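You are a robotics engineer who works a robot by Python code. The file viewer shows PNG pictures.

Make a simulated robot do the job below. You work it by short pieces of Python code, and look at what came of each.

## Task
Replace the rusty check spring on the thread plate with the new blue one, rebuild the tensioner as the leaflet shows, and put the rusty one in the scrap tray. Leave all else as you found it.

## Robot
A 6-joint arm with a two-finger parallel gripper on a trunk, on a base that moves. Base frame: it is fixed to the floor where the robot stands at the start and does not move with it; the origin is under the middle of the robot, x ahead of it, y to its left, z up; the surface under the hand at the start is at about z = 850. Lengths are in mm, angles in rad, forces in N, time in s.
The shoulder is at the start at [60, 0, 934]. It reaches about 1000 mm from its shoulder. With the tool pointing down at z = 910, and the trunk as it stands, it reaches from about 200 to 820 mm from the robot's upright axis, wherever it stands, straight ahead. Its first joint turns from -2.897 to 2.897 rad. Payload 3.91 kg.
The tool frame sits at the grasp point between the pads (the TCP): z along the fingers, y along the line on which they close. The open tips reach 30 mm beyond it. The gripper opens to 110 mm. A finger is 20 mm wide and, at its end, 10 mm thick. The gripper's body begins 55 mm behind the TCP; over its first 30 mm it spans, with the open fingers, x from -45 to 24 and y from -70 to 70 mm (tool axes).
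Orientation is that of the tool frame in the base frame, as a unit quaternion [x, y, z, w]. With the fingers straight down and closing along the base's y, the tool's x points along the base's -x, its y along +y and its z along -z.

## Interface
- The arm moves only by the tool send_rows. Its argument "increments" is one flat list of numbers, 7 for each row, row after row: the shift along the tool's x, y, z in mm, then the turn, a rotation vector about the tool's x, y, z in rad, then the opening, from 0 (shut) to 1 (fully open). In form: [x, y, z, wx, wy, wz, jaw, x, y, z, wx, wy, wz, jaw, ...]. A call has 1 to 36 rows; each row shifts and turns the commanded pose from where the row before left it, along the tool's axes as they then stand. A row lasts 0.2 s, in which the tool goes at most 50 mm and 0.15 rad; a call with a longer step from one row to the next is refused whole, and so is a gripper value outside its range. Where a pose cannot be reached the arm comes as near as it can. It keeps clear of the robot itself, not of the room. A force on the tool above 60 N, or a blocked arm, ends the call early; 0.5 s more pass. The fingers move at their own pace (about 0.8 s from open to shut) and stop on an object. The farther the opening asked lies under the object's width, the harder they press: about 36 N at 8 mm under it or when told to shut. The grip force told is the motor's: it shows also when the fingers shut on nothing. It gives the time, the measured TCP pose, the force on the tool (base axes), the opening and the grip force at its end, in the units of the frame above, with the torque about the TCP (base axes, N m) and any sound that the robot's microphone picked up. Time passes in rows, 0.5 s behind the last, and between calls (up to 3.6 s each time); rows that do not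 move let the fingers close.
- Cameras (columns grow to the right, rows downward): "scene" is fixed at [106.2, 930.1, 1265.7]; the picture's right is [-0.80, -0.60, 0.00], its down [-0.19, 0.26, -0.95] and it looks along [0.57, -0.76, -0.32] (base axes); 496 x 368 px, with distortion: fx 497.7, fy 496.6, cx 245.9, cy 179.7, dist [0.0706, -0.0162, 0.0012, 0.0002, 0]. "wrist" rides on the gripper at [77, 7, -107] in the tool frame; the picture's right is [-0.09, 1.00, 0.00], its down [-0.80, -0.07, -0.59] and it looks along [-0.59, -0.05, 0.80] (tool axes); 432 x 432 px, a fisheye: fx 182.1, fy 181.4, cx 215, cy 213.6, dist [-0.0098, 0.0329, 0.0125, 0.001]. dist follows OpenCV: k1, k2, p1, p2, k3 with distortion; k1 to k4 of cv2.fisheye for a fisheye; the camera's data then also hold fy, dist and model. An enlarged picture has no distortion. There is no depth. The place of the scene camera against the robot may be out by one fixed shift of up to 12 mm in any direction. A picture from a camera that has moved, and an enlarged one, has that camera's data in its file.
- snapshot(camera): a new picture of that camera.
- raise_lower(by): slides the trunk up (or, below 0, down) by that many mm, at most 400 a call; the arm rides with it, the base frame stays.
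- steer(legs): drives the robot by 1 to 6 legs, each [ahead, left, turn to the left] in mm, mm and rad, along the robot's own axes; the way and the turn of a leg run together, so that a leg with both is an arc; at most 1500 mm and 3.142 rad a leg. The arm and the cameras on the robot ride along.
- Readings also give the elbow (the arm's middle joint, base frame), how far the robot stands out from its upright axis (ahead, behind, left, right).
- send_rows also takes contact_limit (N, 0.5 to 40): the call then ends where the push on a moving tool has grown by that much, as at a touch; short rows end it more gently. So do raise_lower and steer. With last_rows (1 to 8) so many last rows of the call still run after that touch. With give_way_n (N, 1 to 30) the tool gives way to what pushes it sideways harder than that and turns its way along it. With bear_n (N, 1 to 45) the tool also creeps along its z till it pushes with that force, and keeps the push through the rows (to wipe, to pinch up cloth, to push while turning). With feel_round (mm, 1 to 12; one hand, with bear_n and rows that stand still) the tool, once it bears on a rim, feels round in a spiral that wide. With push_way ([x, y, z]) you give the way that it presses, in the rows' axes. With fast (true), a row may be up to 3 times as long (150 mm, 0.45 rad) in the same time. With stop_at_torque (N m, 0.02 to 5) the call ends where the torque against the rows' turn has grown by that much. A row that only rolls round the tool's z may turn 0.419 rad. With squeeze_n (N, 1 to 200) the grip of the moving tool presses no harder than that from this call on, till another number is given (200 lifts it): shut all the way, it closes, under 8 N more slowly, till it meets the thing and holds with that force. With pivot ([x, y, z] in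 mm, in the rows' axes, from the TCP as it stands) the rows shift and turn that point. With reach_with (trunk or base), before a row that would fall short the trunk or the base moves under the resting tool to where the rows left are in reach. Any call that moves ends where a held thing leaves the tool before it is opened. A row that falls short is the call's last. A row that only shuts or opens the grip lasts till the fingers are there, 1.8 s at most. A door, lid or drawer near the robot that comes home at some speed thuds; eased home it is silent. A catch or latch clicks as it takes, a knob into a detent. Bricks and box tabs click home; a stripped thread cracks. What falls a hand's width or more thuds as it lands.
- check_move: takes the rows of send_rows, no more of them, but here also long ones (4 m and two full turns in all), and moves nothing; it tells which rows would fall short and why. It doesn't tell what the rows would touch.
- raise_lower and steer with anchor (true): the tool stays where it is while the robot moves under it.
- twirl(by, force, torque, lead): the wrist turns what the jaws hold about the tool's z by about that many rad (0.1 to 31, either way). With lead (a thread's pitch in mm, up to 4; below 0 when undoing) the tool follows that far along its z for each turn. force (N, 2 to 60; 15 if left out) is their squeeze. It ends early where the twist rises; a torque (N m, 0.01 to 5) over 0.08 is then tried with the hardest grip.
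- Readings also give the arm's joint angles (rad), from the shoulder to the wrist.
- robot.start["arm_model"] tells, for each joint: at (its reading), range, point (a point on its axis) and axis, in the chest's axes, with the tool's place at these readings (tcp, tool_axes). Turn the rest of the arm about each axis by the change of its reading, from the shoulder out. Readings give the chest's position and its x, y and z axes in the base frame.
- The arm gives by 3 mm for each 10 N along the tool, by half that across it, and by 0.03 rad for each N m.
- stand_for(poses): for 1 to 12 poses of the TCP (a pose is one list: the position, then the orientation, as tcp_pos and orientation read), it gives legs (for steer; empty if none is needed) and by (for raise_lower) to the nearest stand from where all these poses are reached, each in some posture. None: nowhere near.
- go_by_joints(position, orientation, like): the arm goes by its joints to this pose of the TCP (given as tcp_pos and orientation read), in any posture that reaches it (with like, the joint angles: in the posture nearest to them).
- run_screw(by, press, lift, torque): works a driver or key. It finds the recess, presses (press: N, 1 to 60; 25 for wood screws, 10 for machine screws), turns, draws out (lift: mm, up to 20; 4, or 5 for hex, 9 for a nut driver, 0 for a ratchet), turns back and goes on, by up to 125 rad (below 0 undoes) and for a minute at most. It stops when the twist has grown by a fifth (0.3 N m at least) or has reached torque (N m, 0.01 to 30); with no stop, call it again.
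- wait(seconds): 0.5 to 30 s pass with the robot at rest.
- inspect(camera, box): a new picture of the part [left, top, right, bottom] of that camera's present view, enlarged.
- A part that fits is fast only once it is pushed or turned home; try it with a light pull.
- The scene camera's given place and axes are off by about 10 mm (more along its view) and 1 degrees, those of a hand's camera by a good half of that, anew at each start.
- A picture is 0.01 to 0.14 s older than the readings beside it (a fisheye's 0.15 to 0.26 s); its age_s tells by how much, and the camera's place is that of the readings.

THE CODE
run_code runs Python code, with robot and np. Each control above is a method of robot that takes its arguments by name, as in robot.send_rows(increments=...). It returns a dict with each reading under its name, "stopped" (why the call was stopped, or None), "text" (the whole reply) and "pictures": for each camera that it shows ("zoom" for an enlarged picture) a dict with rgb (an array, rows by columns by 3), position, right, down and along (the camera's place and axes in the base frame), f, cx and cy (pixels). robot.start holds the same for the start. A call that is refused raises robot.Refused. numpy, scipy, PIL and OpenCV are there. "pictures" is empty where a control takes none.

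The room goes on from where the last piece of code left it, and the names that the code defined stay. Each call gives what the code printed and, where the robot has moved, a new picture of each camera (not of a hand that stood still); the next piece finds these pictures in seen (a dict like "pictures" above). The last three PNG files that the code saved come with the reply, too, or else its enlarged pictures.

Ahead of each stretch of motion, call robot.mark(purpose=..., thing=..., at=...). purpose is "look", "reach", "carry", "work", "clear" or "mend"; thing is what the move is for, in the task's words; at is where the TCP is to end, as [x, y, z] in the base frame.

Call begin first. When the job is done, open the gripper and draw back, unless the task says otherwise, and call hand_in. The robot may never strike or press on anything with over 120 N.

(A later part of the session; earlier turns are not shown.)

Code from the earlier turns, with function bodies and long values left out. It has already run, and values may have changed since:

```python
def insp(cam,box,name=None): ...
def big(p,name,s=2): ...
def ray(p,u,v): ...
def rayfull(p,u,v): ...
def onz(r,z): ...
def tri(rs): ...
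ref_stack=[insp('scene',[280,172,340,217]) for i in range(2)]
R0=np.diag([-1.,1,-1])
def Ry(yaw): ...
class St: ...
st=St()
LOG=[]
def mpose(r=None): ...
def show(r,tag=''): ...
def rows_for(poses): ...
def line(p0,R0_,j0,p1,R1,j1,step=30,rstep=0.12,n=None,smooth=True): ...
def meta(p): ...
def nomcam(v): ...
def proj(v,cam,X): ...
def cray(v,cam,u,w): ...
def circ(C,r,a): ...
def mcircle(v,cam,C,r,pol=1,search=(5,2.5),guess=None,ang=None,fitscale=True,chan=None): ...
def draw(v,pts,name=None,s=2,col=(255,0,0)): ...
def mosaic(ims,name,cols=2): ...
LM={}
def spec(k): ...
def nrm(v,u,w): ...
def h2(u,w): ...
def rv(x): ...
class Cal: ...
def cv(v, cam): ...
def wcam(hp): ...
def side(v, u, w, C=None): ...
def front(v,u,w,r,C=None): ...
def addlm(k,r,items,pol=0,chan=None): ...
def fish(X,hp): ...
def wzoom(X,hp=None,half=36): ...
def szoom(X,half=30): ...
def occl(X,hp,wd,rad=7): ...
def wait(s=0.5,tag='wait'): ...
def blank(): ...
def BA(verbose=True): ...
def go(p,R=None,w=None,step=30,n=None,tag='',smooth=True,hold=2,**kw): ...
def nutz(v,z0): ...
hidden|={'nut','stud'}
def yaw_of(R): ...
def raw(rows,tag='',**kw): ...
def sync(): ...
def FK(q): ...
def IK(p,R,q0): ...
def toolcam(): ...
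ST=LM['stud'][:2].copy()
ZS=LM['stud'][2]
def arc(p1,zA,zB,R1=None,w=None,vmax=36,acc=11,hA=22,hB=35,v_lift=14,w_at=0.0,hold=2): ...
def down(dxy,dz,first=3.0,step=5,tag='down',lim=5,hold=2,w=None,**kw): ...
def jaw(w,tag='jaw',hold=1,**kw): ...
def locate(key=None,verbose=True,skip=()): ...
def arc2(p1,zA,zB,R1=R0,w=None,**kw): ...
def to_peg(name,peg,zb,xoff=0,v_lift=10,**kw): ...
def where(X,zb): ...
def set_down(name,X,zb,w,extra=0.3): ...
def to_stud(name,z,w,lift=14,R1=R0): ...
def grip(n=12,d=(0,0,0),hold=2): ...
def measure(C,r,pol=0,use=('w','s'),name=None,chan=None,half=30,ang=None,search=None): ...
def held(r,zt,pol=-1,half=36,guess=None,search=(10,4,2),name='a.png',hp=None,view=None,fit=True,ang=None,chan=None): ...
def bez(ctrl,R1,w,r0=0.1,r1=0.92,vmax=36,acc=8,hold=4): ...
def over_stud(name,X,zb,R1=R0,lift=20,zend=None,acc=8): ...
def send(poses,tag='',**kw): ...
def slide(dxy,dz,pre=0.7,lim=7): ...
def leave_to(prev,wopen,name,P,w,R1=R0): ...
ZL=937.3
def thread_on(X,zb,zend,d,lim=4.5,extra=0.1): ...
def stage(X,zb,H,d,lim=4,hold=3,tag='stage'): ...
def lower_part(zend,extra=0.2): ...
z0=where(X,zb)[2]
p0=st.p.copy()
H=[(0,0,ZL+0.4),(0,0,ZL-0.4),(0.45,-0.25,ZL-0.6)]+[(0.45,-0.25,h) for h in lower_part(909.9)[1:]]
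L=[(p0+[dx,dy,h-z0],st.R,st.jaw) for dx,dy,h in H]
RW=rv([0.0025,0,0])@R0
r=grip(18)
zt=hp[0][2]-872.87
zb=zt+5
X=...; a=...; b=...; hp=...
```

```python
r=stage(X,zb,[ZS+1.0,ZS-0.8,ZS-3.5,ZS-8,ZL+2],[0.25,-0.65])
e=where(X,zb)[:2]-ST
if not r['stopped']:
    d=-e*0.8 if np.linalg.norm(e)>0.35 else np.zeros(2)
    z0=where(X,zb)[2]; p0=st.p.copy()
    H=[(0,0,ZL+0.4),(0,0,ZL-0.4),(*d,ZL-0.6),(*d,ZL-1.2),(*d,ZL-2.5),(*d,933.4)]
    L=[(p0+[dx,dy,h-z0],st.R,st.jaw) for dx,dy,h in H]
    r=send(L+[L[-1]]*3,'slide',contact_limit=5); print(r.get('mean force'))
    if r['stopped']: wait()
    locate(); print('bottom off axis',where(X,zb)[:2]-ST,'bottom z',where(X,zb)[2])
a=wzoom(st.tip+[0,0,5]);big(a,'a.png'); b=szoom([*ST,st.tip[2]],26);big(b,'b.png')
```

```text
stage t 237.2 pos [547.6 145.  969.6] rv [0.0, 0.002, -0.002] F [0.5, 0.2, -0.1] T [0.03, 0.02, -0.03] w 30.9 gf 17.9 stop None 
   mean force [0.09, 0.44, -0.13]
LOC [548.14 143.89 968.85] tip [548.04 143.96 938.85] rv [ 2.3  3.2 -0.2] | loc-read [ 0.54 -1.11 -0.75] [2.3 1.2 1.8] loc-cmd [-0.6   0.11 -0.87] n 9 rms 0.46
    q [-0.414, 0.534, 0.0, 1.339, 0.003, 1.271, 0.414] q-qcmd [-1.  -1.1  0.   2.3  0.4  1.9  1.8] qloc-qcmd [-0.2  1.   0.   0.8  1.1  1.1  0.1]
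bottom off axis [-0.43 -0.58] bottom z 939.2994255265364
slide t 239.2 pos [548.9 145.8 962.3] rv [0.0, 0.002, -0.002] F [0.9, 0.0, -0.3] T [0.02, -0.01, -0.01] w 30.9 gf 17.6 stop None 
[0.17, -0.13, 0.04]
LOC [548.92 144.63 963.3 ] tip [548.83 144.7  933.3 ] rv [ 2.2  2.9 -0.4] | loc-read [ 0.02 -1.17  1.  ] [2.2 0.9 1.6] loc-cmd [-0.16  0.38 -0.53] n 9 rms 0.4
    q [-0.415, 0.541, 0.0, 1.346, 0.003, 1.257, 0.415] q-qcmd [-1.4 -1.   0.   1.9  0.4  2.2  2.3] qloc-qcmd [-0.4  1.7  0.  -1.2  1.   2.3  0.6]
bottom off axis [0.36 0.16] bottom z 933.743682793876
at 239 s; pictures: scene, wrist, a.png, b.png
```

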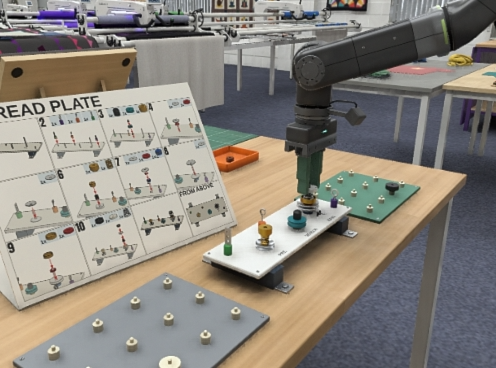

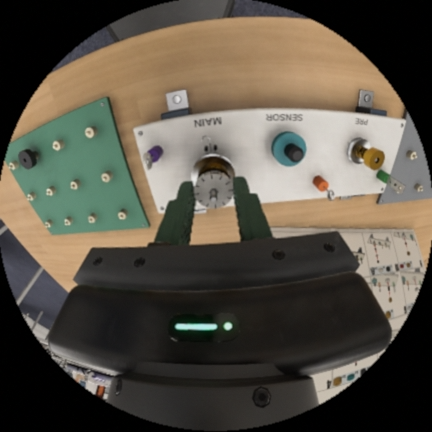

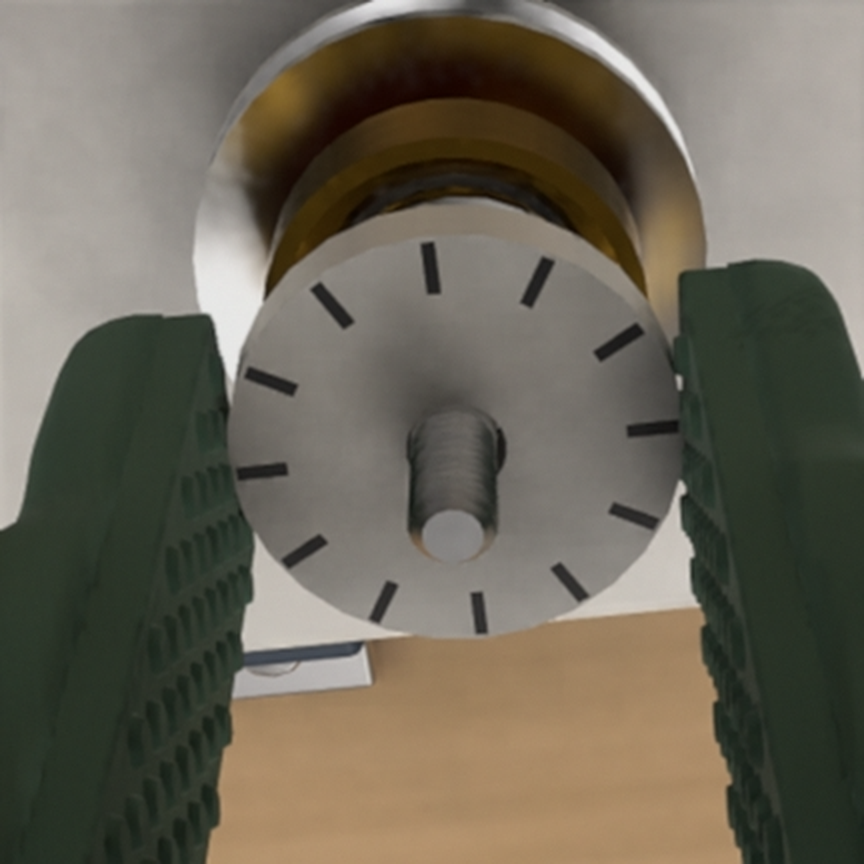

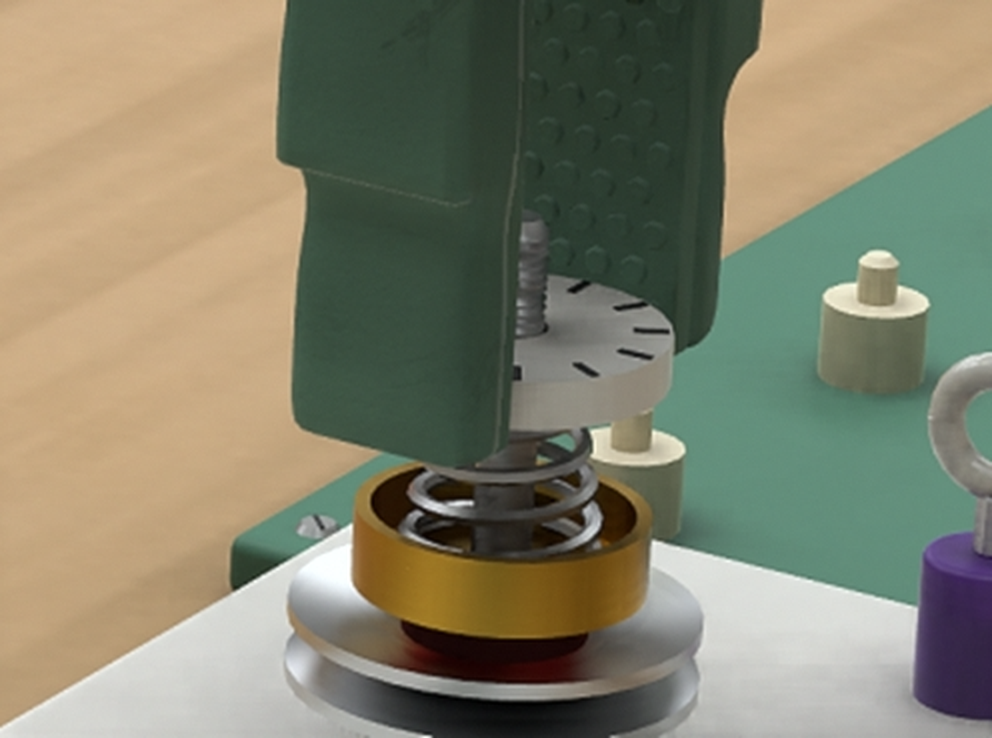

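```python
st.p=st.p+[-0.35,0.0,-0.4]
PN=LM['Pnut'].copy(); hidden.add('Pnut'); hidden-={'p10','p11','p01','p21'}
hp=leave_to('tensioner dial',43,'tensioner nut',PN+[0,0.3,20.8],42,RW)
zt=hp[0][2]-PN[2]
X,a=held(3.28,zt,-1,search=(16,4,2))
b=szoom([*ST,925],26);big(b,'b.png')
measure([*ST,938.65],16,0,use=('s',),half=24,name='c.png',search=(3,2,1.5))
```

```text
jaw t 240.0 pos [549.1 144.5 962.2] rv [-0.002, 0.004, -0.002] F [-0.4, 0.2, 0.6] T [0.01, -0.04, 0.01] w 42.8 gf 0.1 stop None 
at tensioner nut t 244.9 pos [ 486.1 -129.8  901.5] rv [-0.002, 0.0, 0.0] F [-0.4, -0.7, -0.9] T [-0.01, -0.01, 0.02] w 42.8 gf 0.1 stop None 
LOC [ 486.1  -129.88  902.26] tip [ 486.1  -129.89  872.26] rv [-0.3  0.   0.1] | loc-read [-0.   -0.08  0.76] [1.7 0.  0.1] loc-cmd [-0.32 -0.61 -0.58] n 3 rms 0.42
    q [0.148, 0.489, 0.0, 1.628, -0.002, 1.025, -0.147] q-qcmd [-1.1 -2.1  0.   5.6 -4.9 -3.8  3.6] qloc-qcmd [ 0.2  0.4  0.   2.1 -3.2 -2.9  1.4]
held at [-0.27  0.1  20.22] r 3.28 q 1.0 by size [-0.24  0.1  20.17]
   s on z [548.3  144.81 938.65] r 16.01 q 0.83 [ -0.21 938.55]
at 245 s; pictures: scene, wrist, a.png, b.png, c.png
```

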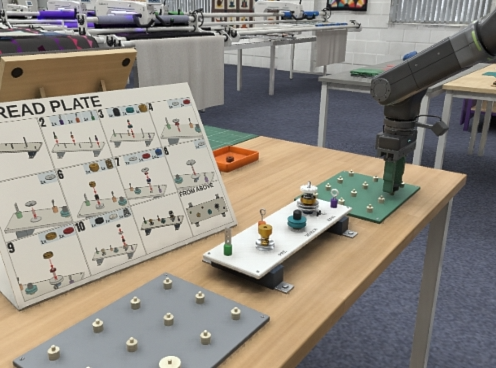

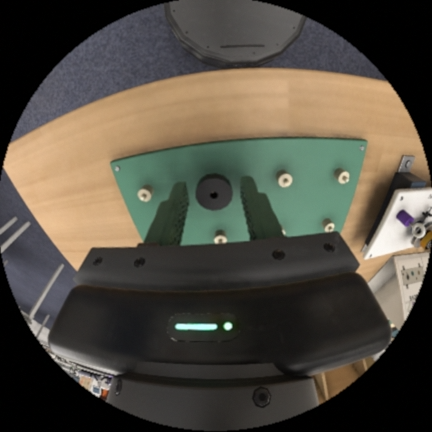

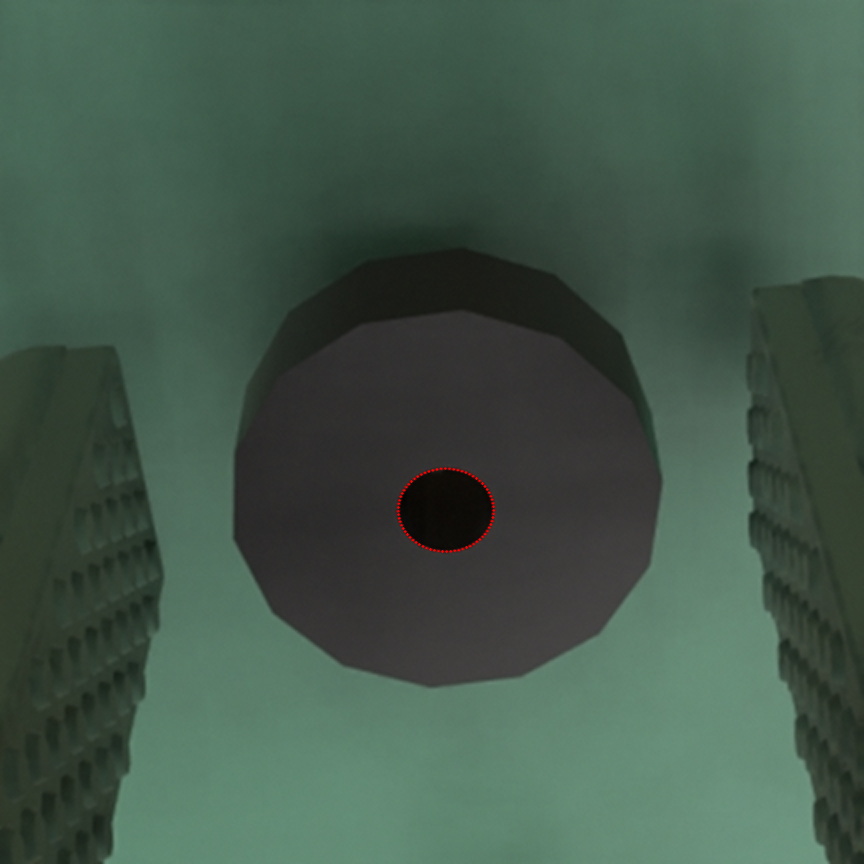

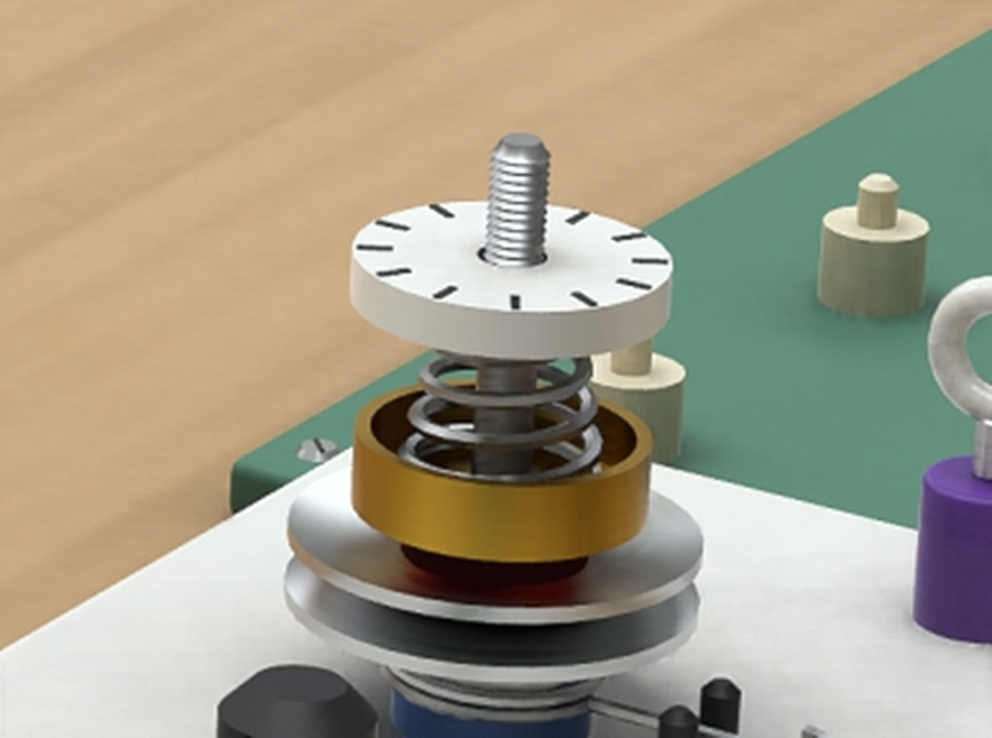

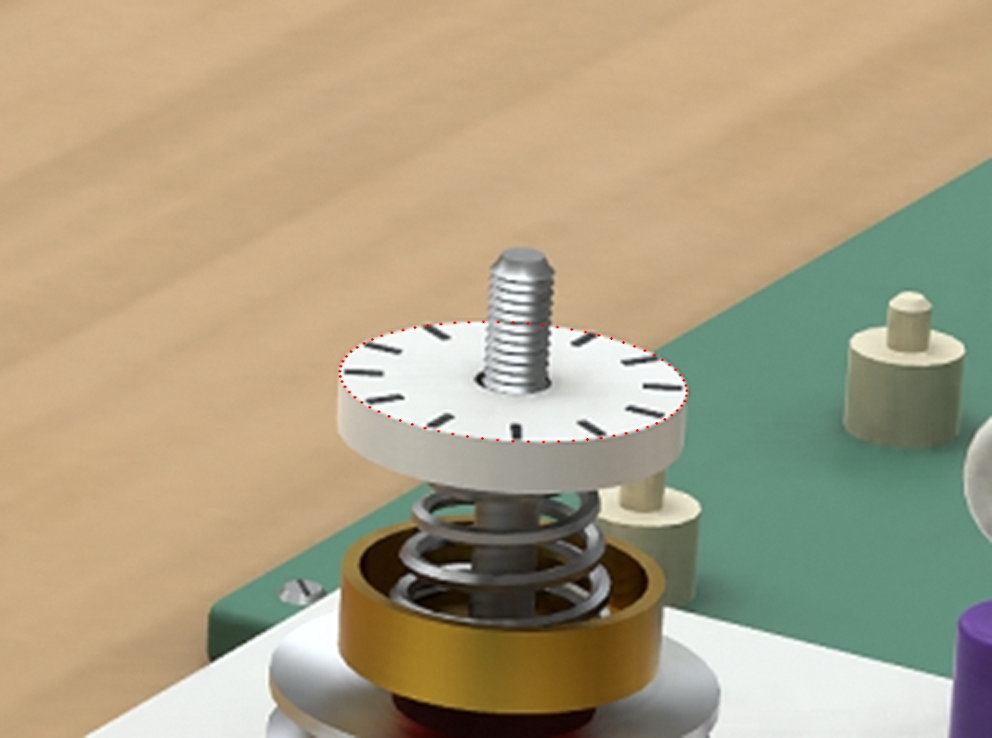

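```python
RW=rv([0.0005,0,0])@R0; st.R=RW.copy(); st.p=st.p+[-0.2,-0.2,-0.5]
r=grip(18); hp=locate(); zt=hp[0][2]-PN[2]; zb=zt+14.2
X,a=held(3.28,zt,-1,search=(8,3,2),name='c.png')
if 27<r['grip_width']<31:
    hp=over_stud('tensioner nut',X,zb,RW,14,943.0)
    X,a=held(3.28,zt,-1,guess=X[:2],search=(5,3,2))
    print('bottom - stud',where(X,zb)-LM['stud'])
    b=szoom([*ST,950],24);big(b,'b.png')
```

```text
grip t 246.4 pos [ 486.5 -129.7  901.8] rv [-0.002, 0.004, 0.0] F [-0.8, -3.0, -0.4] T [-0.05, 0.04, -0.01] w 28.6 gf 16.0 stop None 
   mean force [-0.26, -0.6, 0.02]
LOC [ 486.51 -129.57  902.47] tip [ 486.39 -129.61  872.47] rv [-1.5  4.  -0.3] | loc-read [0.01 0.13 0.67] [ 0.5  0.  -0.3] loc-cmd [ 0.29 -0.09  0.13] n 3 rms 0.16
    q [0.147, 0.49, 0.0, 1.625, -0.003, 1.03, -0.143] q-qcmd [-1.7 -1.5  0.   0.9 -3.6  3.5  6. ] qloc-qcmd [-1.1  1.7  0.  -2.6 -2.9  4.5  2.9]
held at [-0.2  -0.06 20.43] r 3.3 q 1.0 by size [ 0.13 -0.02 19.86]
over stud t 250.5 pos [547.1 145.8 988.3] rv [0.002, -0.004, 0.0] F [0.3, 0.1, 0.7] T [0.01, 0.03, -0.02] w 28.6 gf 16.7 stop None 
LOC [547.2  145.94 988.18] tip [547.27 146.02 958.18] rv [ 2.8 -2.6  0.2] | loc-read [ 0.1   0.14 -0.12] [0.8 1.4 0.2] loc-cmd [-0.86  1.44 -0.13] n 12 rms 0.38
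    q [-0.419, 0.513, 0.0, 1.314, 0.0, 1.312, 0.419] q-qcmd [-3.4 -4.1  0.   5.5 -0.7 -4.1  3.6] qloc-qcmd [-2.9 -2.2  0.   3.4  1.  -4.6  2.5]
held at [-0.23 -0.04 20.43] r 3.3 q 1.0 by size [ 0.22  0.01 19.65]
bottom - stud [-0.73  1.54  2.37]
at 251 s; pictures: scene, wrist, c.png, a.png, b.png
```

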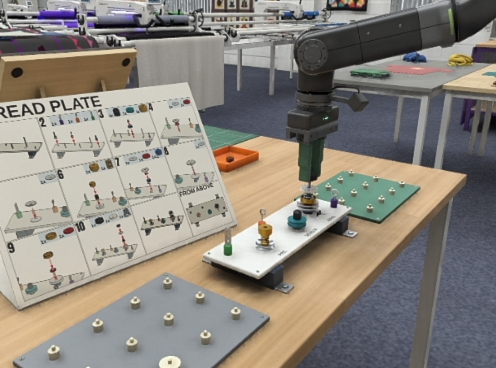

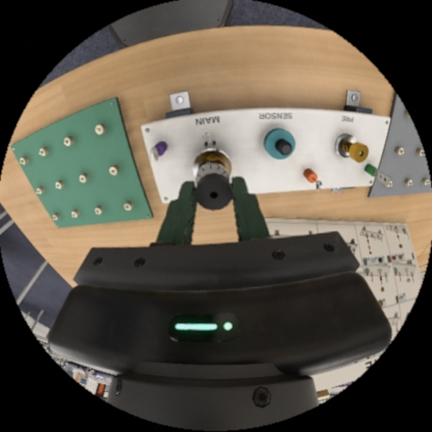

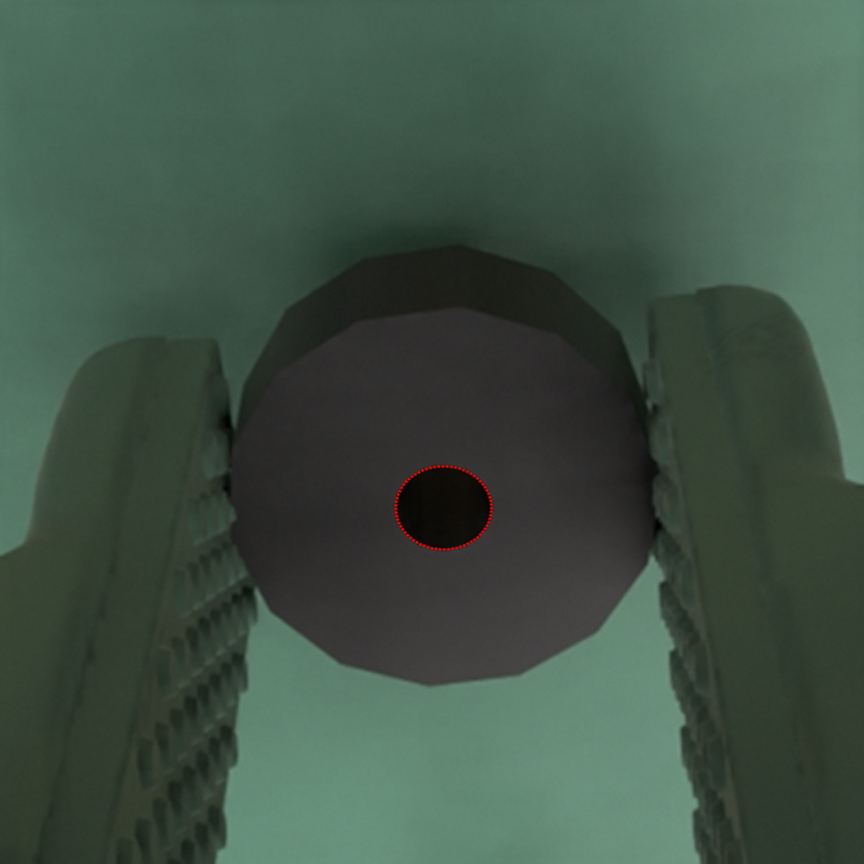

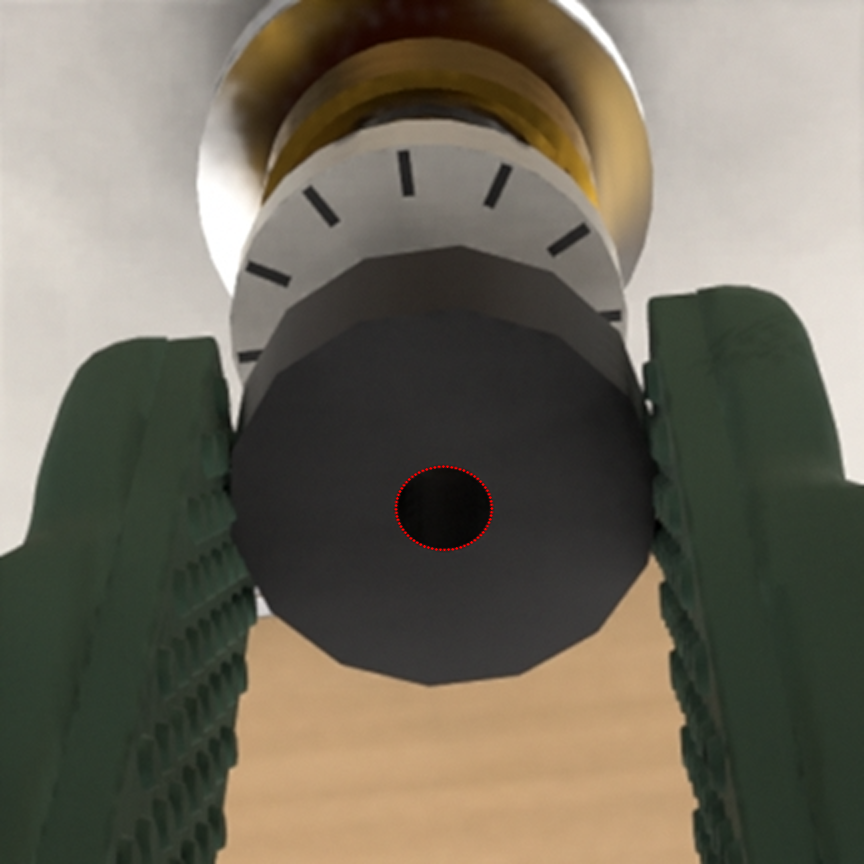

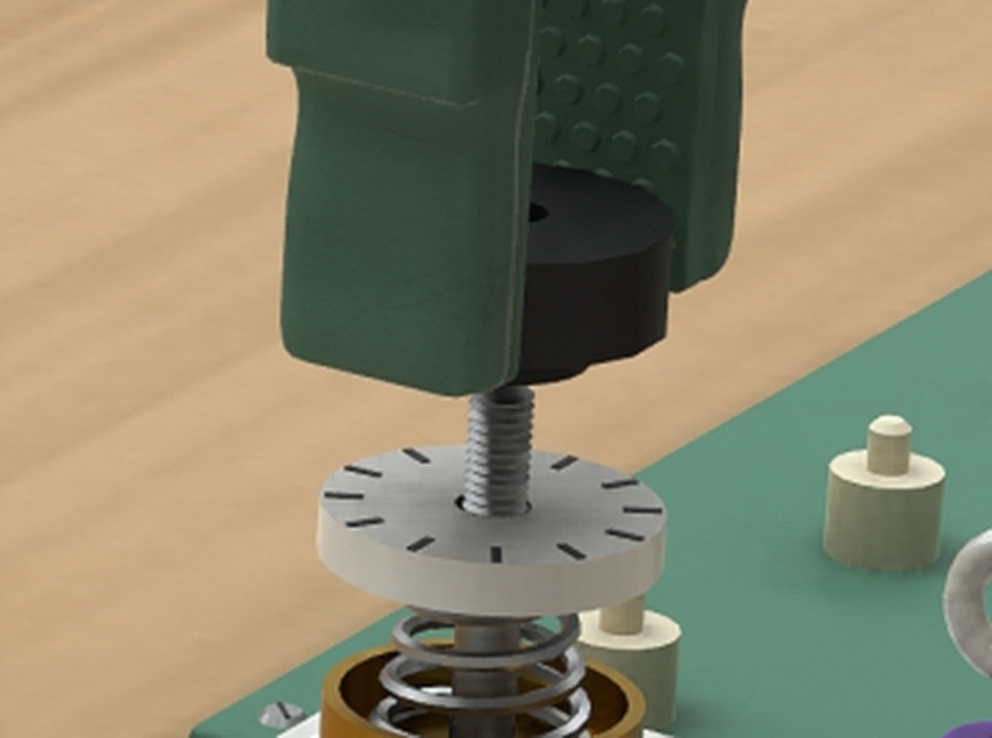

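```python
r=stage(X,zb,[ZS+1.6,ZS+0.6,ZS-1,ZS-3,ZS-5,ZS-6.5,ZS-8,ZS-9,ZS-10],[0.65,-1.45],lim=4.5)
a=wzoom(st.tip+[0,0,5]);big(a,'a.png'); b=szoom([*ST,st.tip[2]],26);big(b,'b.png'); print(st.last['text'])
```

```text
ENDED EARLY []
stage t 252.2 pos [549.4 144.8 984.2] rv [0.002, -0.004, 0.0] F [0.1, 0.4, -0.4] T [0.0, -0.01, -0.01] w 28.6 gf 16.1 stop stopped in row 6: the force on the tool changed by as much as was asked; the commanded pose now lies on the row's line, as far along as the tool got 
   mean force None
wait t 252.8 pos [549.4 144.8 984.3] rv [0.002, -0.004, 0.0] F [-0.2, 0.9, 0.1] T [0.0, 0.01, -0.01] w 28.6 gf 15.3 stop None 
LOC [548.67 144.26 984.35] tip [548.7  144.32 954.35] rv [ 2.1 -1.1 -0.1] | loc-read [-0.73 -0.54  0.05] [ 0.1  2.9 -0.1] loc-cmd [-0.04  1.21  0.15] n 13 rms 0.55
    q [-0.415, 0.518, 0.0, 1.318, 0.002, 1.304, 0.415] q-qcmd [-2.6 -3.2  0.   3.4  1.3 -1.9  2.8] qloc-qcmd [-1.8 -0.2  0.  -0.4  1.1 -1.   1.6]
bottom off axis [ 0.68 -0.17] bottom z 949.7250389672811
time_s: 252.8
tcp_pos: [549.4, 144.8, 984.3]
orientation: [0.0, 1.0, 0.001, 0.002]
contact_force: [-0.2, 0.9, 0.1]
mean force: [-0.03, 0.42, -0.26]
torque: [0.0, 0.01, -0.01]
grip_width: 28.6
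grasp_force: 15.3
joint angles: [-0.415, 0.518, 0.0, 1.318, 0.002, 1.304, 0.415]
elbow: [218.1, 68.4, 1333.7]
trunk travel left (down, up): [-349.0, 191.0]
robot x, y, heading: [2.6, -2.1, 0.003]
stands out: [596.0, 280.0, 280.0, 280.0]
chest position: [0.7, 0.4, 934.3]
chest axes: [[1.0, 0.0, -0.001], [0.0, 1.0, -0.0006], [0.001, 0.0006, 1.0]]
at 253 s; pictures: scene, wrist, a.png, b.png
```

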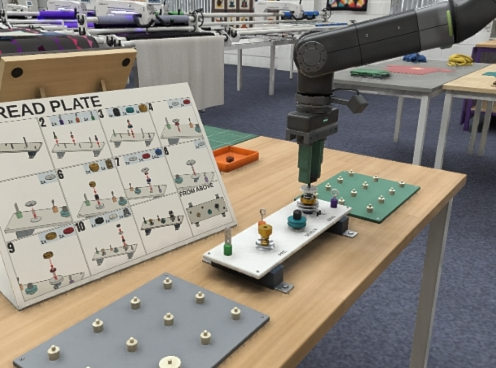

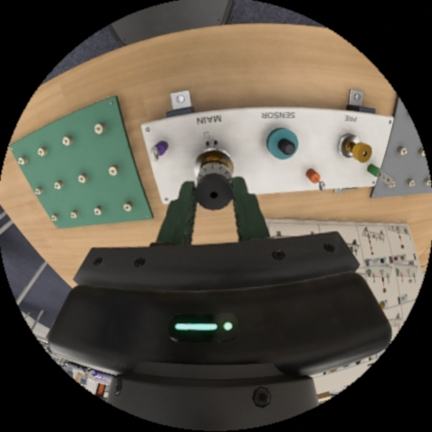

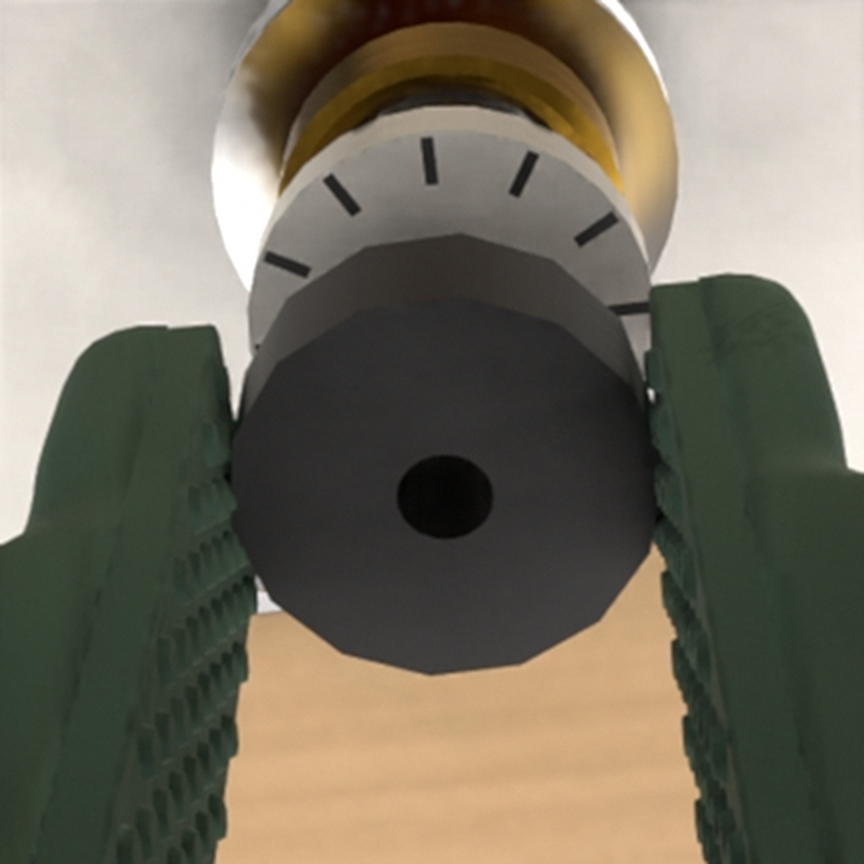

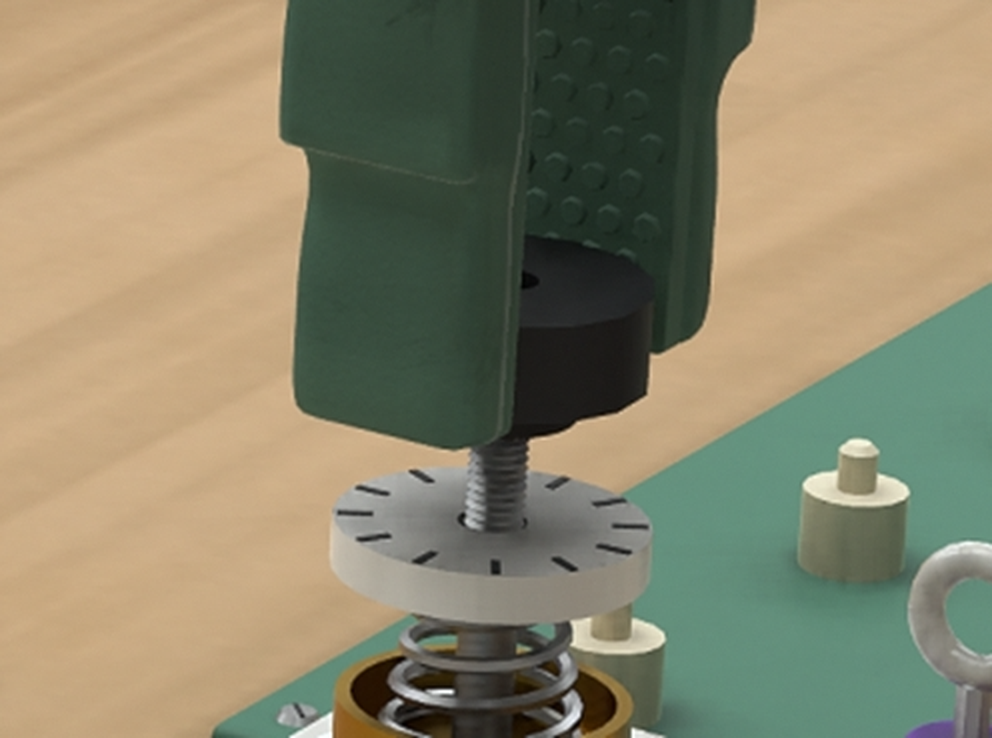

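```python
z0=where(X,zb)[2]
r=stage(X,zb,[z0-0.5,z0-0.6,z0-1.3,z0-2.5,z0-4,z0-5.3,z0-6.5,z0-7.5,z0-8.2],[-0.55,0.05],lim=4.5)
a=wzoom(st.tip+[0,0,5]);big(a,'a.png'); b=szoom([*ST,st.tip[2]],26);big(b,'b.png'); print(st.last['text'])
```

```text
ENDED EARLY []
stage t 255.5 pos [548.3 145.5 976.4] rv [0.002, -0.004, -0.002] F [-0.6, -0.1, 0.5] T [0.05, -0.02, 0.0] w 28.6 gf 16.1 stop stopped in row 11: the force on the tool changed by as much as was asked; the commanded pose now lies on the row's line, as far along as the tool got 
   mean force [0.29, 1.91, 3.24]
wait t 256.0 pos [548.3 145.5 976.4] rv [0.002, -0.004, -0.002] F [-0.8, 0.4, -1.1] T [0.02, 0.0, -0.01] w 28.6 gf 16.5 stop None 
LOC [548.21 144.7  977.34] tip [548.24 144.78 947.34] rv [ 2.6 -0.9 -0.7] | loc-read [-0.09 -0.8   0.94] [0.6 3.1 1.3] loc-cmd [0.06 1.6  0.94] n 13 rms 0.58
    q [-0.415, 0.524, 0.0, 1.33, 0.002, 1.285, 0.415] q-qcmd [-2.  -3.4  0.   1.3  1.3 -0.7  2.3] qloc-qcmd [-2.2 -0.5  0.  -2.4  1.7  1.3  2.5]
bottom off axis [0.22 0.29] bottom z 942.7127592102984
time_s: 256.0
tcp_pos: [548.3, 145.5, 976.4]
orientation: [0.001, 1.0, 0.001, 0.002]
contact_force: [-0.8, 0.4, -1.1]
mean force: [-0.91, 0.72, -0.42]
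torque: [0.02, 0.0, -0.01]
grip_width: 28.6
grasp_force: 16.5
joint angles: [-0.415, 0.524, 0.0, 1.33, 0.002, 1.285, 0.415]
elbow: [216.7, 71.5, 1332.4]
trunk travel left (down, up): [-349.0, 191.0]
robot x, y, heading: [2.6, -2.1, 0.003]
stands out: [595.0, 280.0, 280.0, 280.0]
chest position: [0.7, 0.4, 934.3]
chest axes: [[1.0, 0.0, -0.001], [0.0, 1.0, -0.0006], [0.001, 0.0006, 1.0]]
at 256 s; pictures: scene, wrist, a.png, b.png
```

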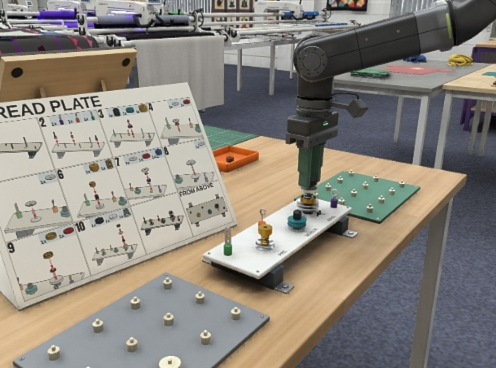

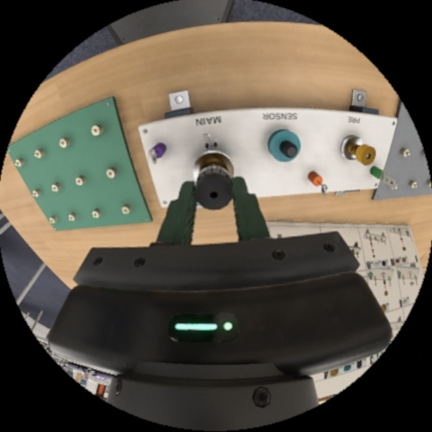

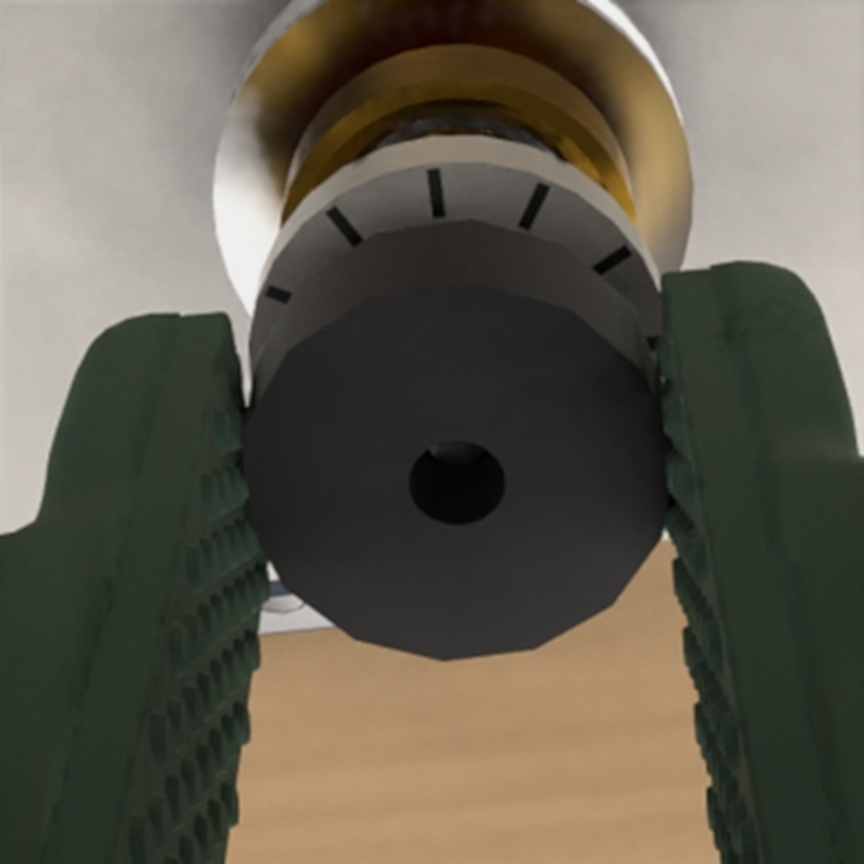

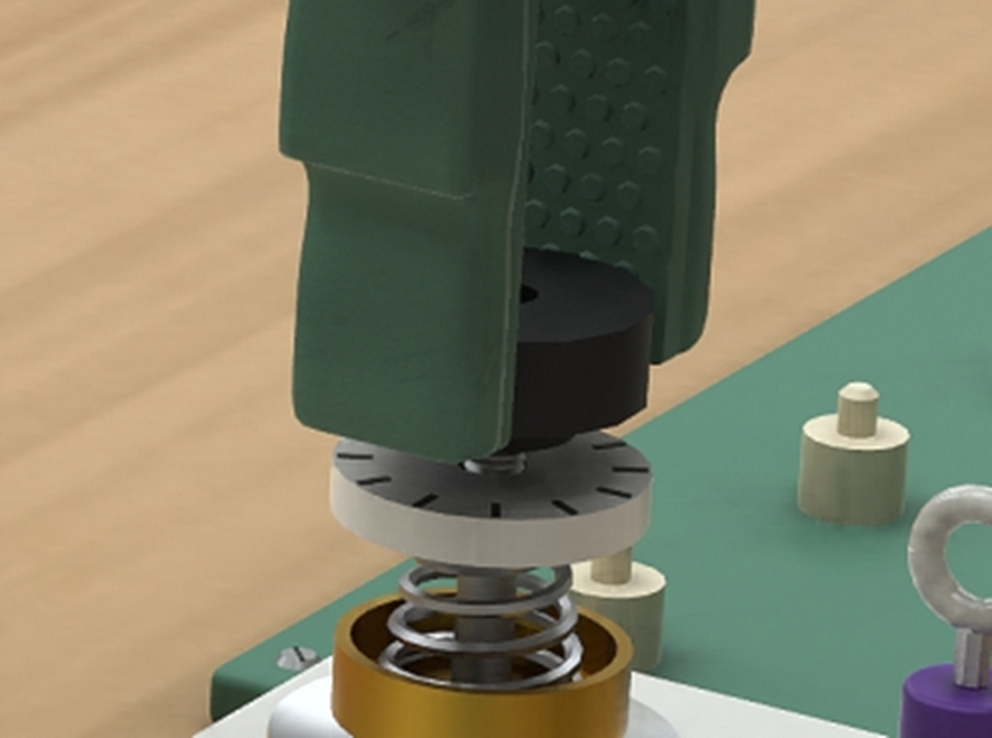

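```python
robot.mark(purpose='work',thing='tensioner nut (screw down)',at=[*map(float,ST),973.3])
r=robot.twirl(by=30,force=15,lead=1.0); st.last=r; print(r['text'])
b=insp('scene',[280,172,340,217]);big(b,'b.png'); print(nutz(ref_stack[0],952.9))
try: print(nutz(b,953.0))
except Exception as ex: print(ex)
a=insp('wrist',[170,150,260,240]);big(a,'a.png')
```

```text
time_s: 317.9
tcp_pos: [550.2, 144.0, 973.6]
orientation: [0.868, 0.496, -0.005, 0.004]
contact_force: [-0.1, -0.2, -0.9]
mean force: [0.41, 0.33, -0.31]
torque: [0.01, 0.02, 0.0]
grip_width: 45.0
grasp_force: 0.0
joint angles: [-0.419, 0.532, 0.0, 1.33, -0.007, 1.288, 2.522]
elbow: [219.8, 71.5, 1329.2]
trunk travel left (down, up): [-349.0, 191.0]
robot x, y, heading: [2.6, -2.1, 0.003]
stands out: [618.0, 280.0, 280.0, 280.0]
chest position: [0.8, 0.4, 934.4]
chest axes: [[1.0, -0.0001, -0.001], [0.0001, 1.0, -0.0006], [0.001, 0.0006, 1.0]]
fingers rolled: 27.227
strokes: 10
(array([ -0.04, 952.89]), np.float64(1.0))
(array([ -0.04, 952.81]), np.float64(0.9583333333333334))
at 318 s; pictures: scene, wrist, b.png, a.png
```

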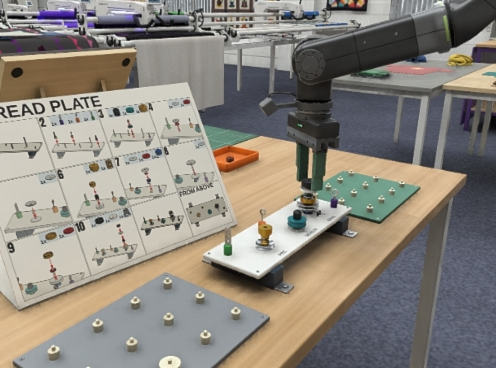

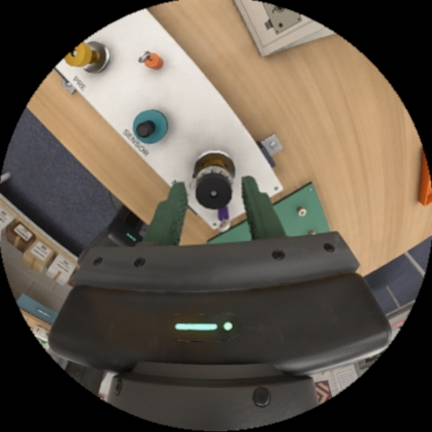

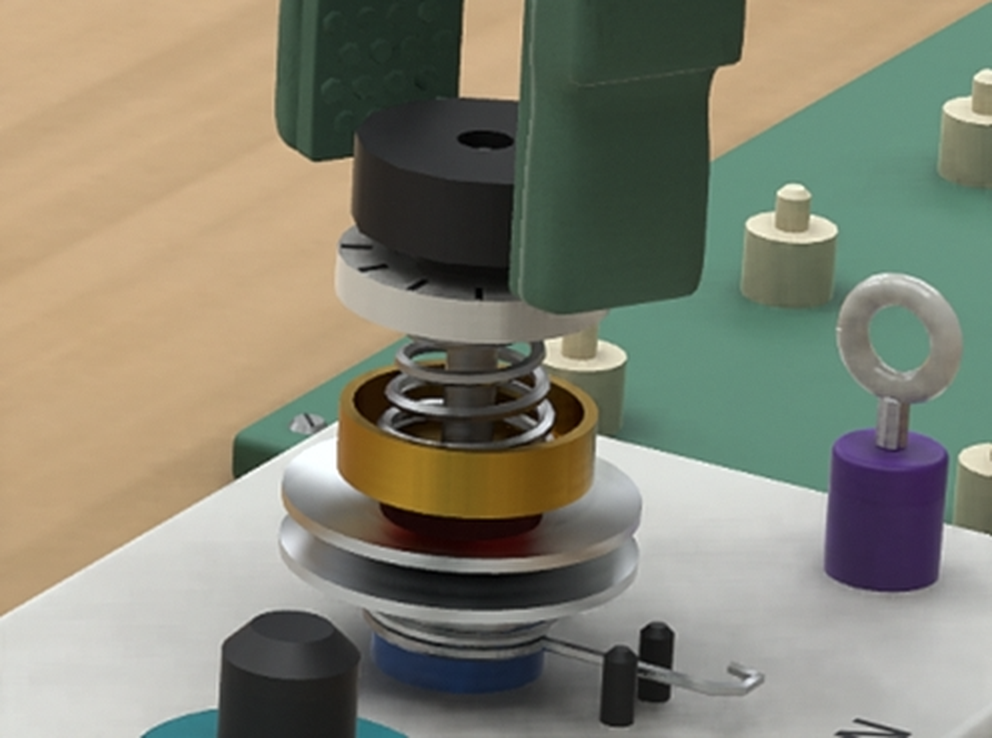

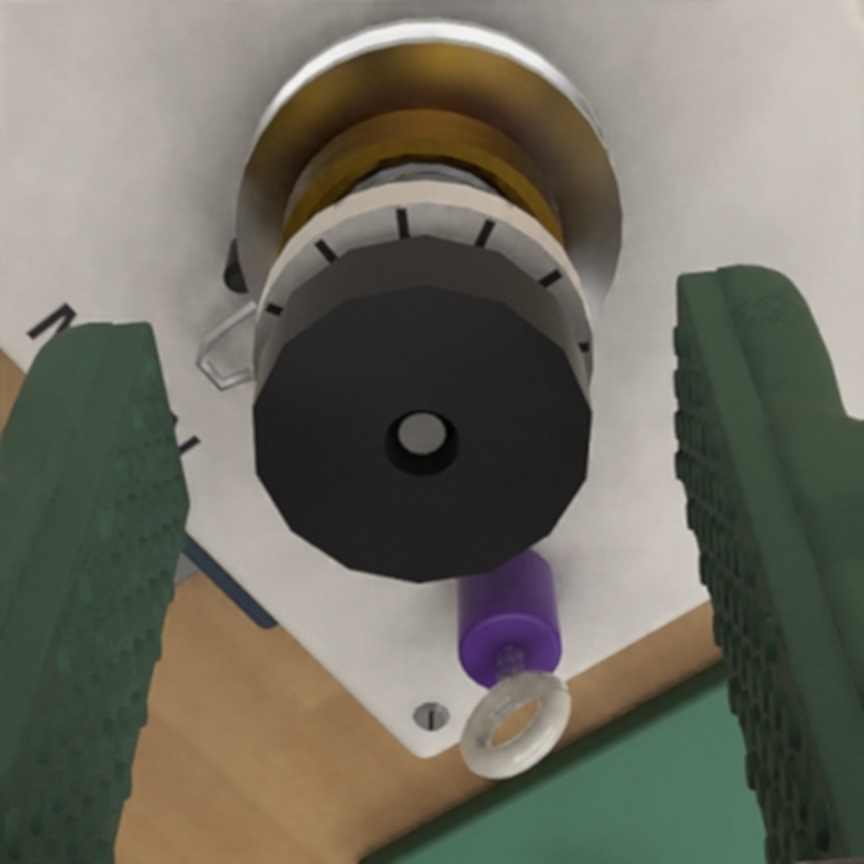

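```python
st.p,st.R=mpose(); st.jaw=45/110
hp=locate(); print('stud in tool',hp[1].T@(LM['stud']-hp[0]),'axis',hp[1][:,2]*1000)
r=robot.twirl(by=2.0,force=15,lead=1.0); st.last=r; print(r['text'])
b=insp('scene',[280,172,340,217]);big(b,'b.png')
try: print(nutz(b,952.8))
except Exception as ex: print(ex)
a=insp('wrist',[170,150,260,240]);big(a,'a.png')
```

```text
LOC [548.22 144.43 973.52] tip [548.12 144.15 943.52] rv [   -8.9    -7.7 -2099.6] | loc-read [-1.98  0.43 -0.08] [ 2.7 -1.4  3.7] loc-cmd [-1.98  0.43 -0.08] n 3 rms 0.33
    q [-0.419, 0.532, 0.0, 1.33, -0.007, 1.288, 2.522] q-qcmd [-2.5 -6.7  0.   8.3  2.1 -2.6 -0.4] qloc-qcmd [-1.6 -4.7  0.   7.   2.  -4.8 -2.6]
stud in tool [ 0.26 -0.02 22.34] axis [  -3.24   -9.2  -999.95]
time_s: 336.9
tcp_pos: [550.6, 143.7, 973.9]
orientation: [0.51, 0.86, -0.003, -0.002]
contact_force: [-0.1, -0.4, -0.3]
mean force: [-0.45, -0.1, -0.95]
torque: [-0.01, 0.0, 0.02]
grip_width: 45.0
grasp_force: 0.1
joint angles: [-0.415, 0.532, 0.0, 1.328, -0.003, 1.288, 1.487]
elbow: [219.8, 71.5, 1329.2]
trunk travel left (down, up): [-349.0, 191.0]
robot x, y, heading: [2.6, -2.1, 0.003]
stands out: [610.0, 280.0, 280.0, 280.0]
chest position: [0.8, 0.4, 934.4]
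chest axes: [[1.0, 0.0, -0.001], [0.0, 1.0, -0.0006], [0.001, 0.0006, 1.0]]
fingers rolled: 0.07
strokes: 4
stopped: it turns too hard, or the strokes slip, at about 0.84 N m
(array([ -0.05, 952.81]), np.float64(0.9444444444444444))
at 337 s; pictures: scene, wrist, b.png, a.png
```

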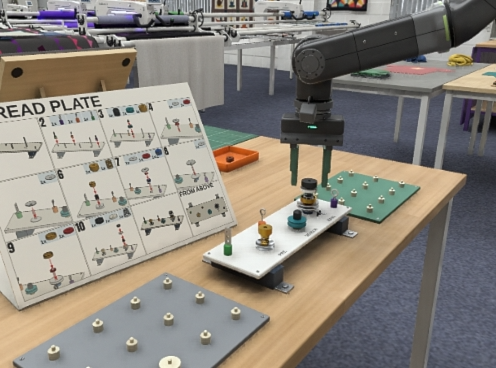

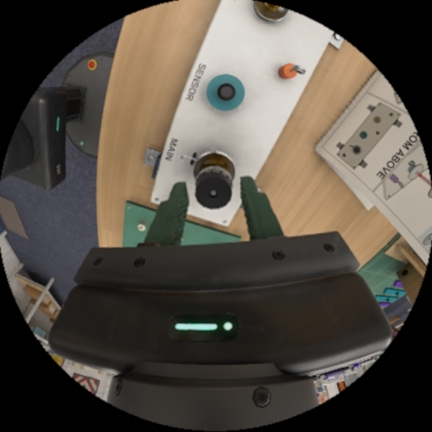

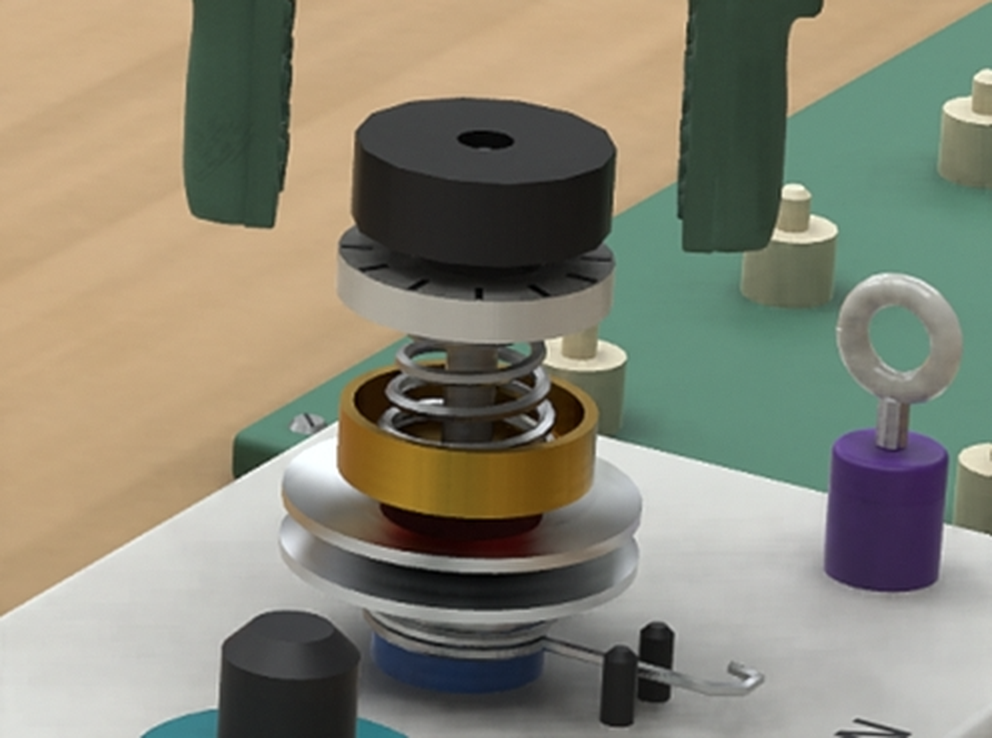

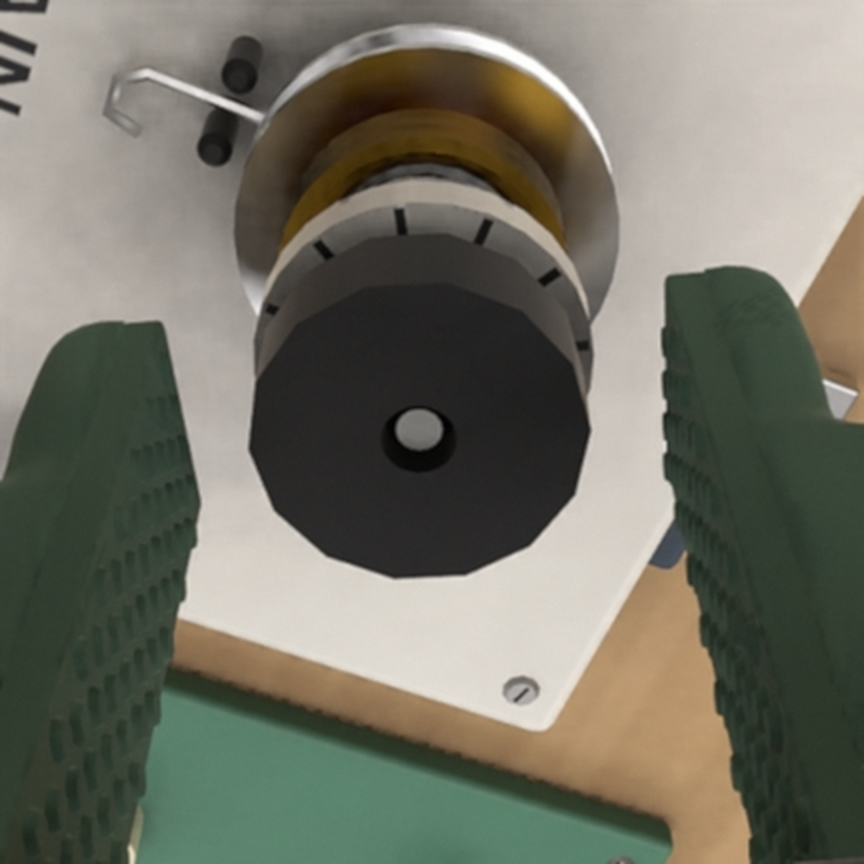

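```python
st.p,st.R=mpose(); st.jaw=45/110
pe=np.array([490,90,1110.])
robot.mark(purpose='clear',thing='rebuilt tensioner',at=[*map(float,pe)])
L=bez([st.p,st.p+[0,0,90],pe],R0,110.,r0=0.15,r1=1.0,vmax=30.0,hold=3)
L=[(p,R,(45/110 if i<1 else 1.0)) for i,(p,R,j) in enumerate(L)]
send(L,'back')
b=insp('scene',[280,172,340,217]); mosaic([draw(ref_stack[0],[]),draw(b,[])],'a.png'); print(nutz(b,952.8))
big(insp('scene',[190,130,430,300]),'b.png')
big(insp('scene',[200,130,270,182]),'c.png')
print([ (t,l) for t,_,r_ in LOG for l in r_['text'].splitlines() if any(k in l for k in('thud','crack','click','heard','sound'))])
```

```text
back t 340.0 pos [ 488.5   91.4 1110.4] rv [-0.002, 0.002, 0.004] F [0.1, -0.4, 0.7] T [-0.03, -0.01, -0.01] w 109.9 gf 0.0 stop None 
(array([ -0.05, 952.81]), np.float64(0.9583333333333334))
[]
at 340 s; pictures: scene, wrist, a.png, b.png, c.png
```

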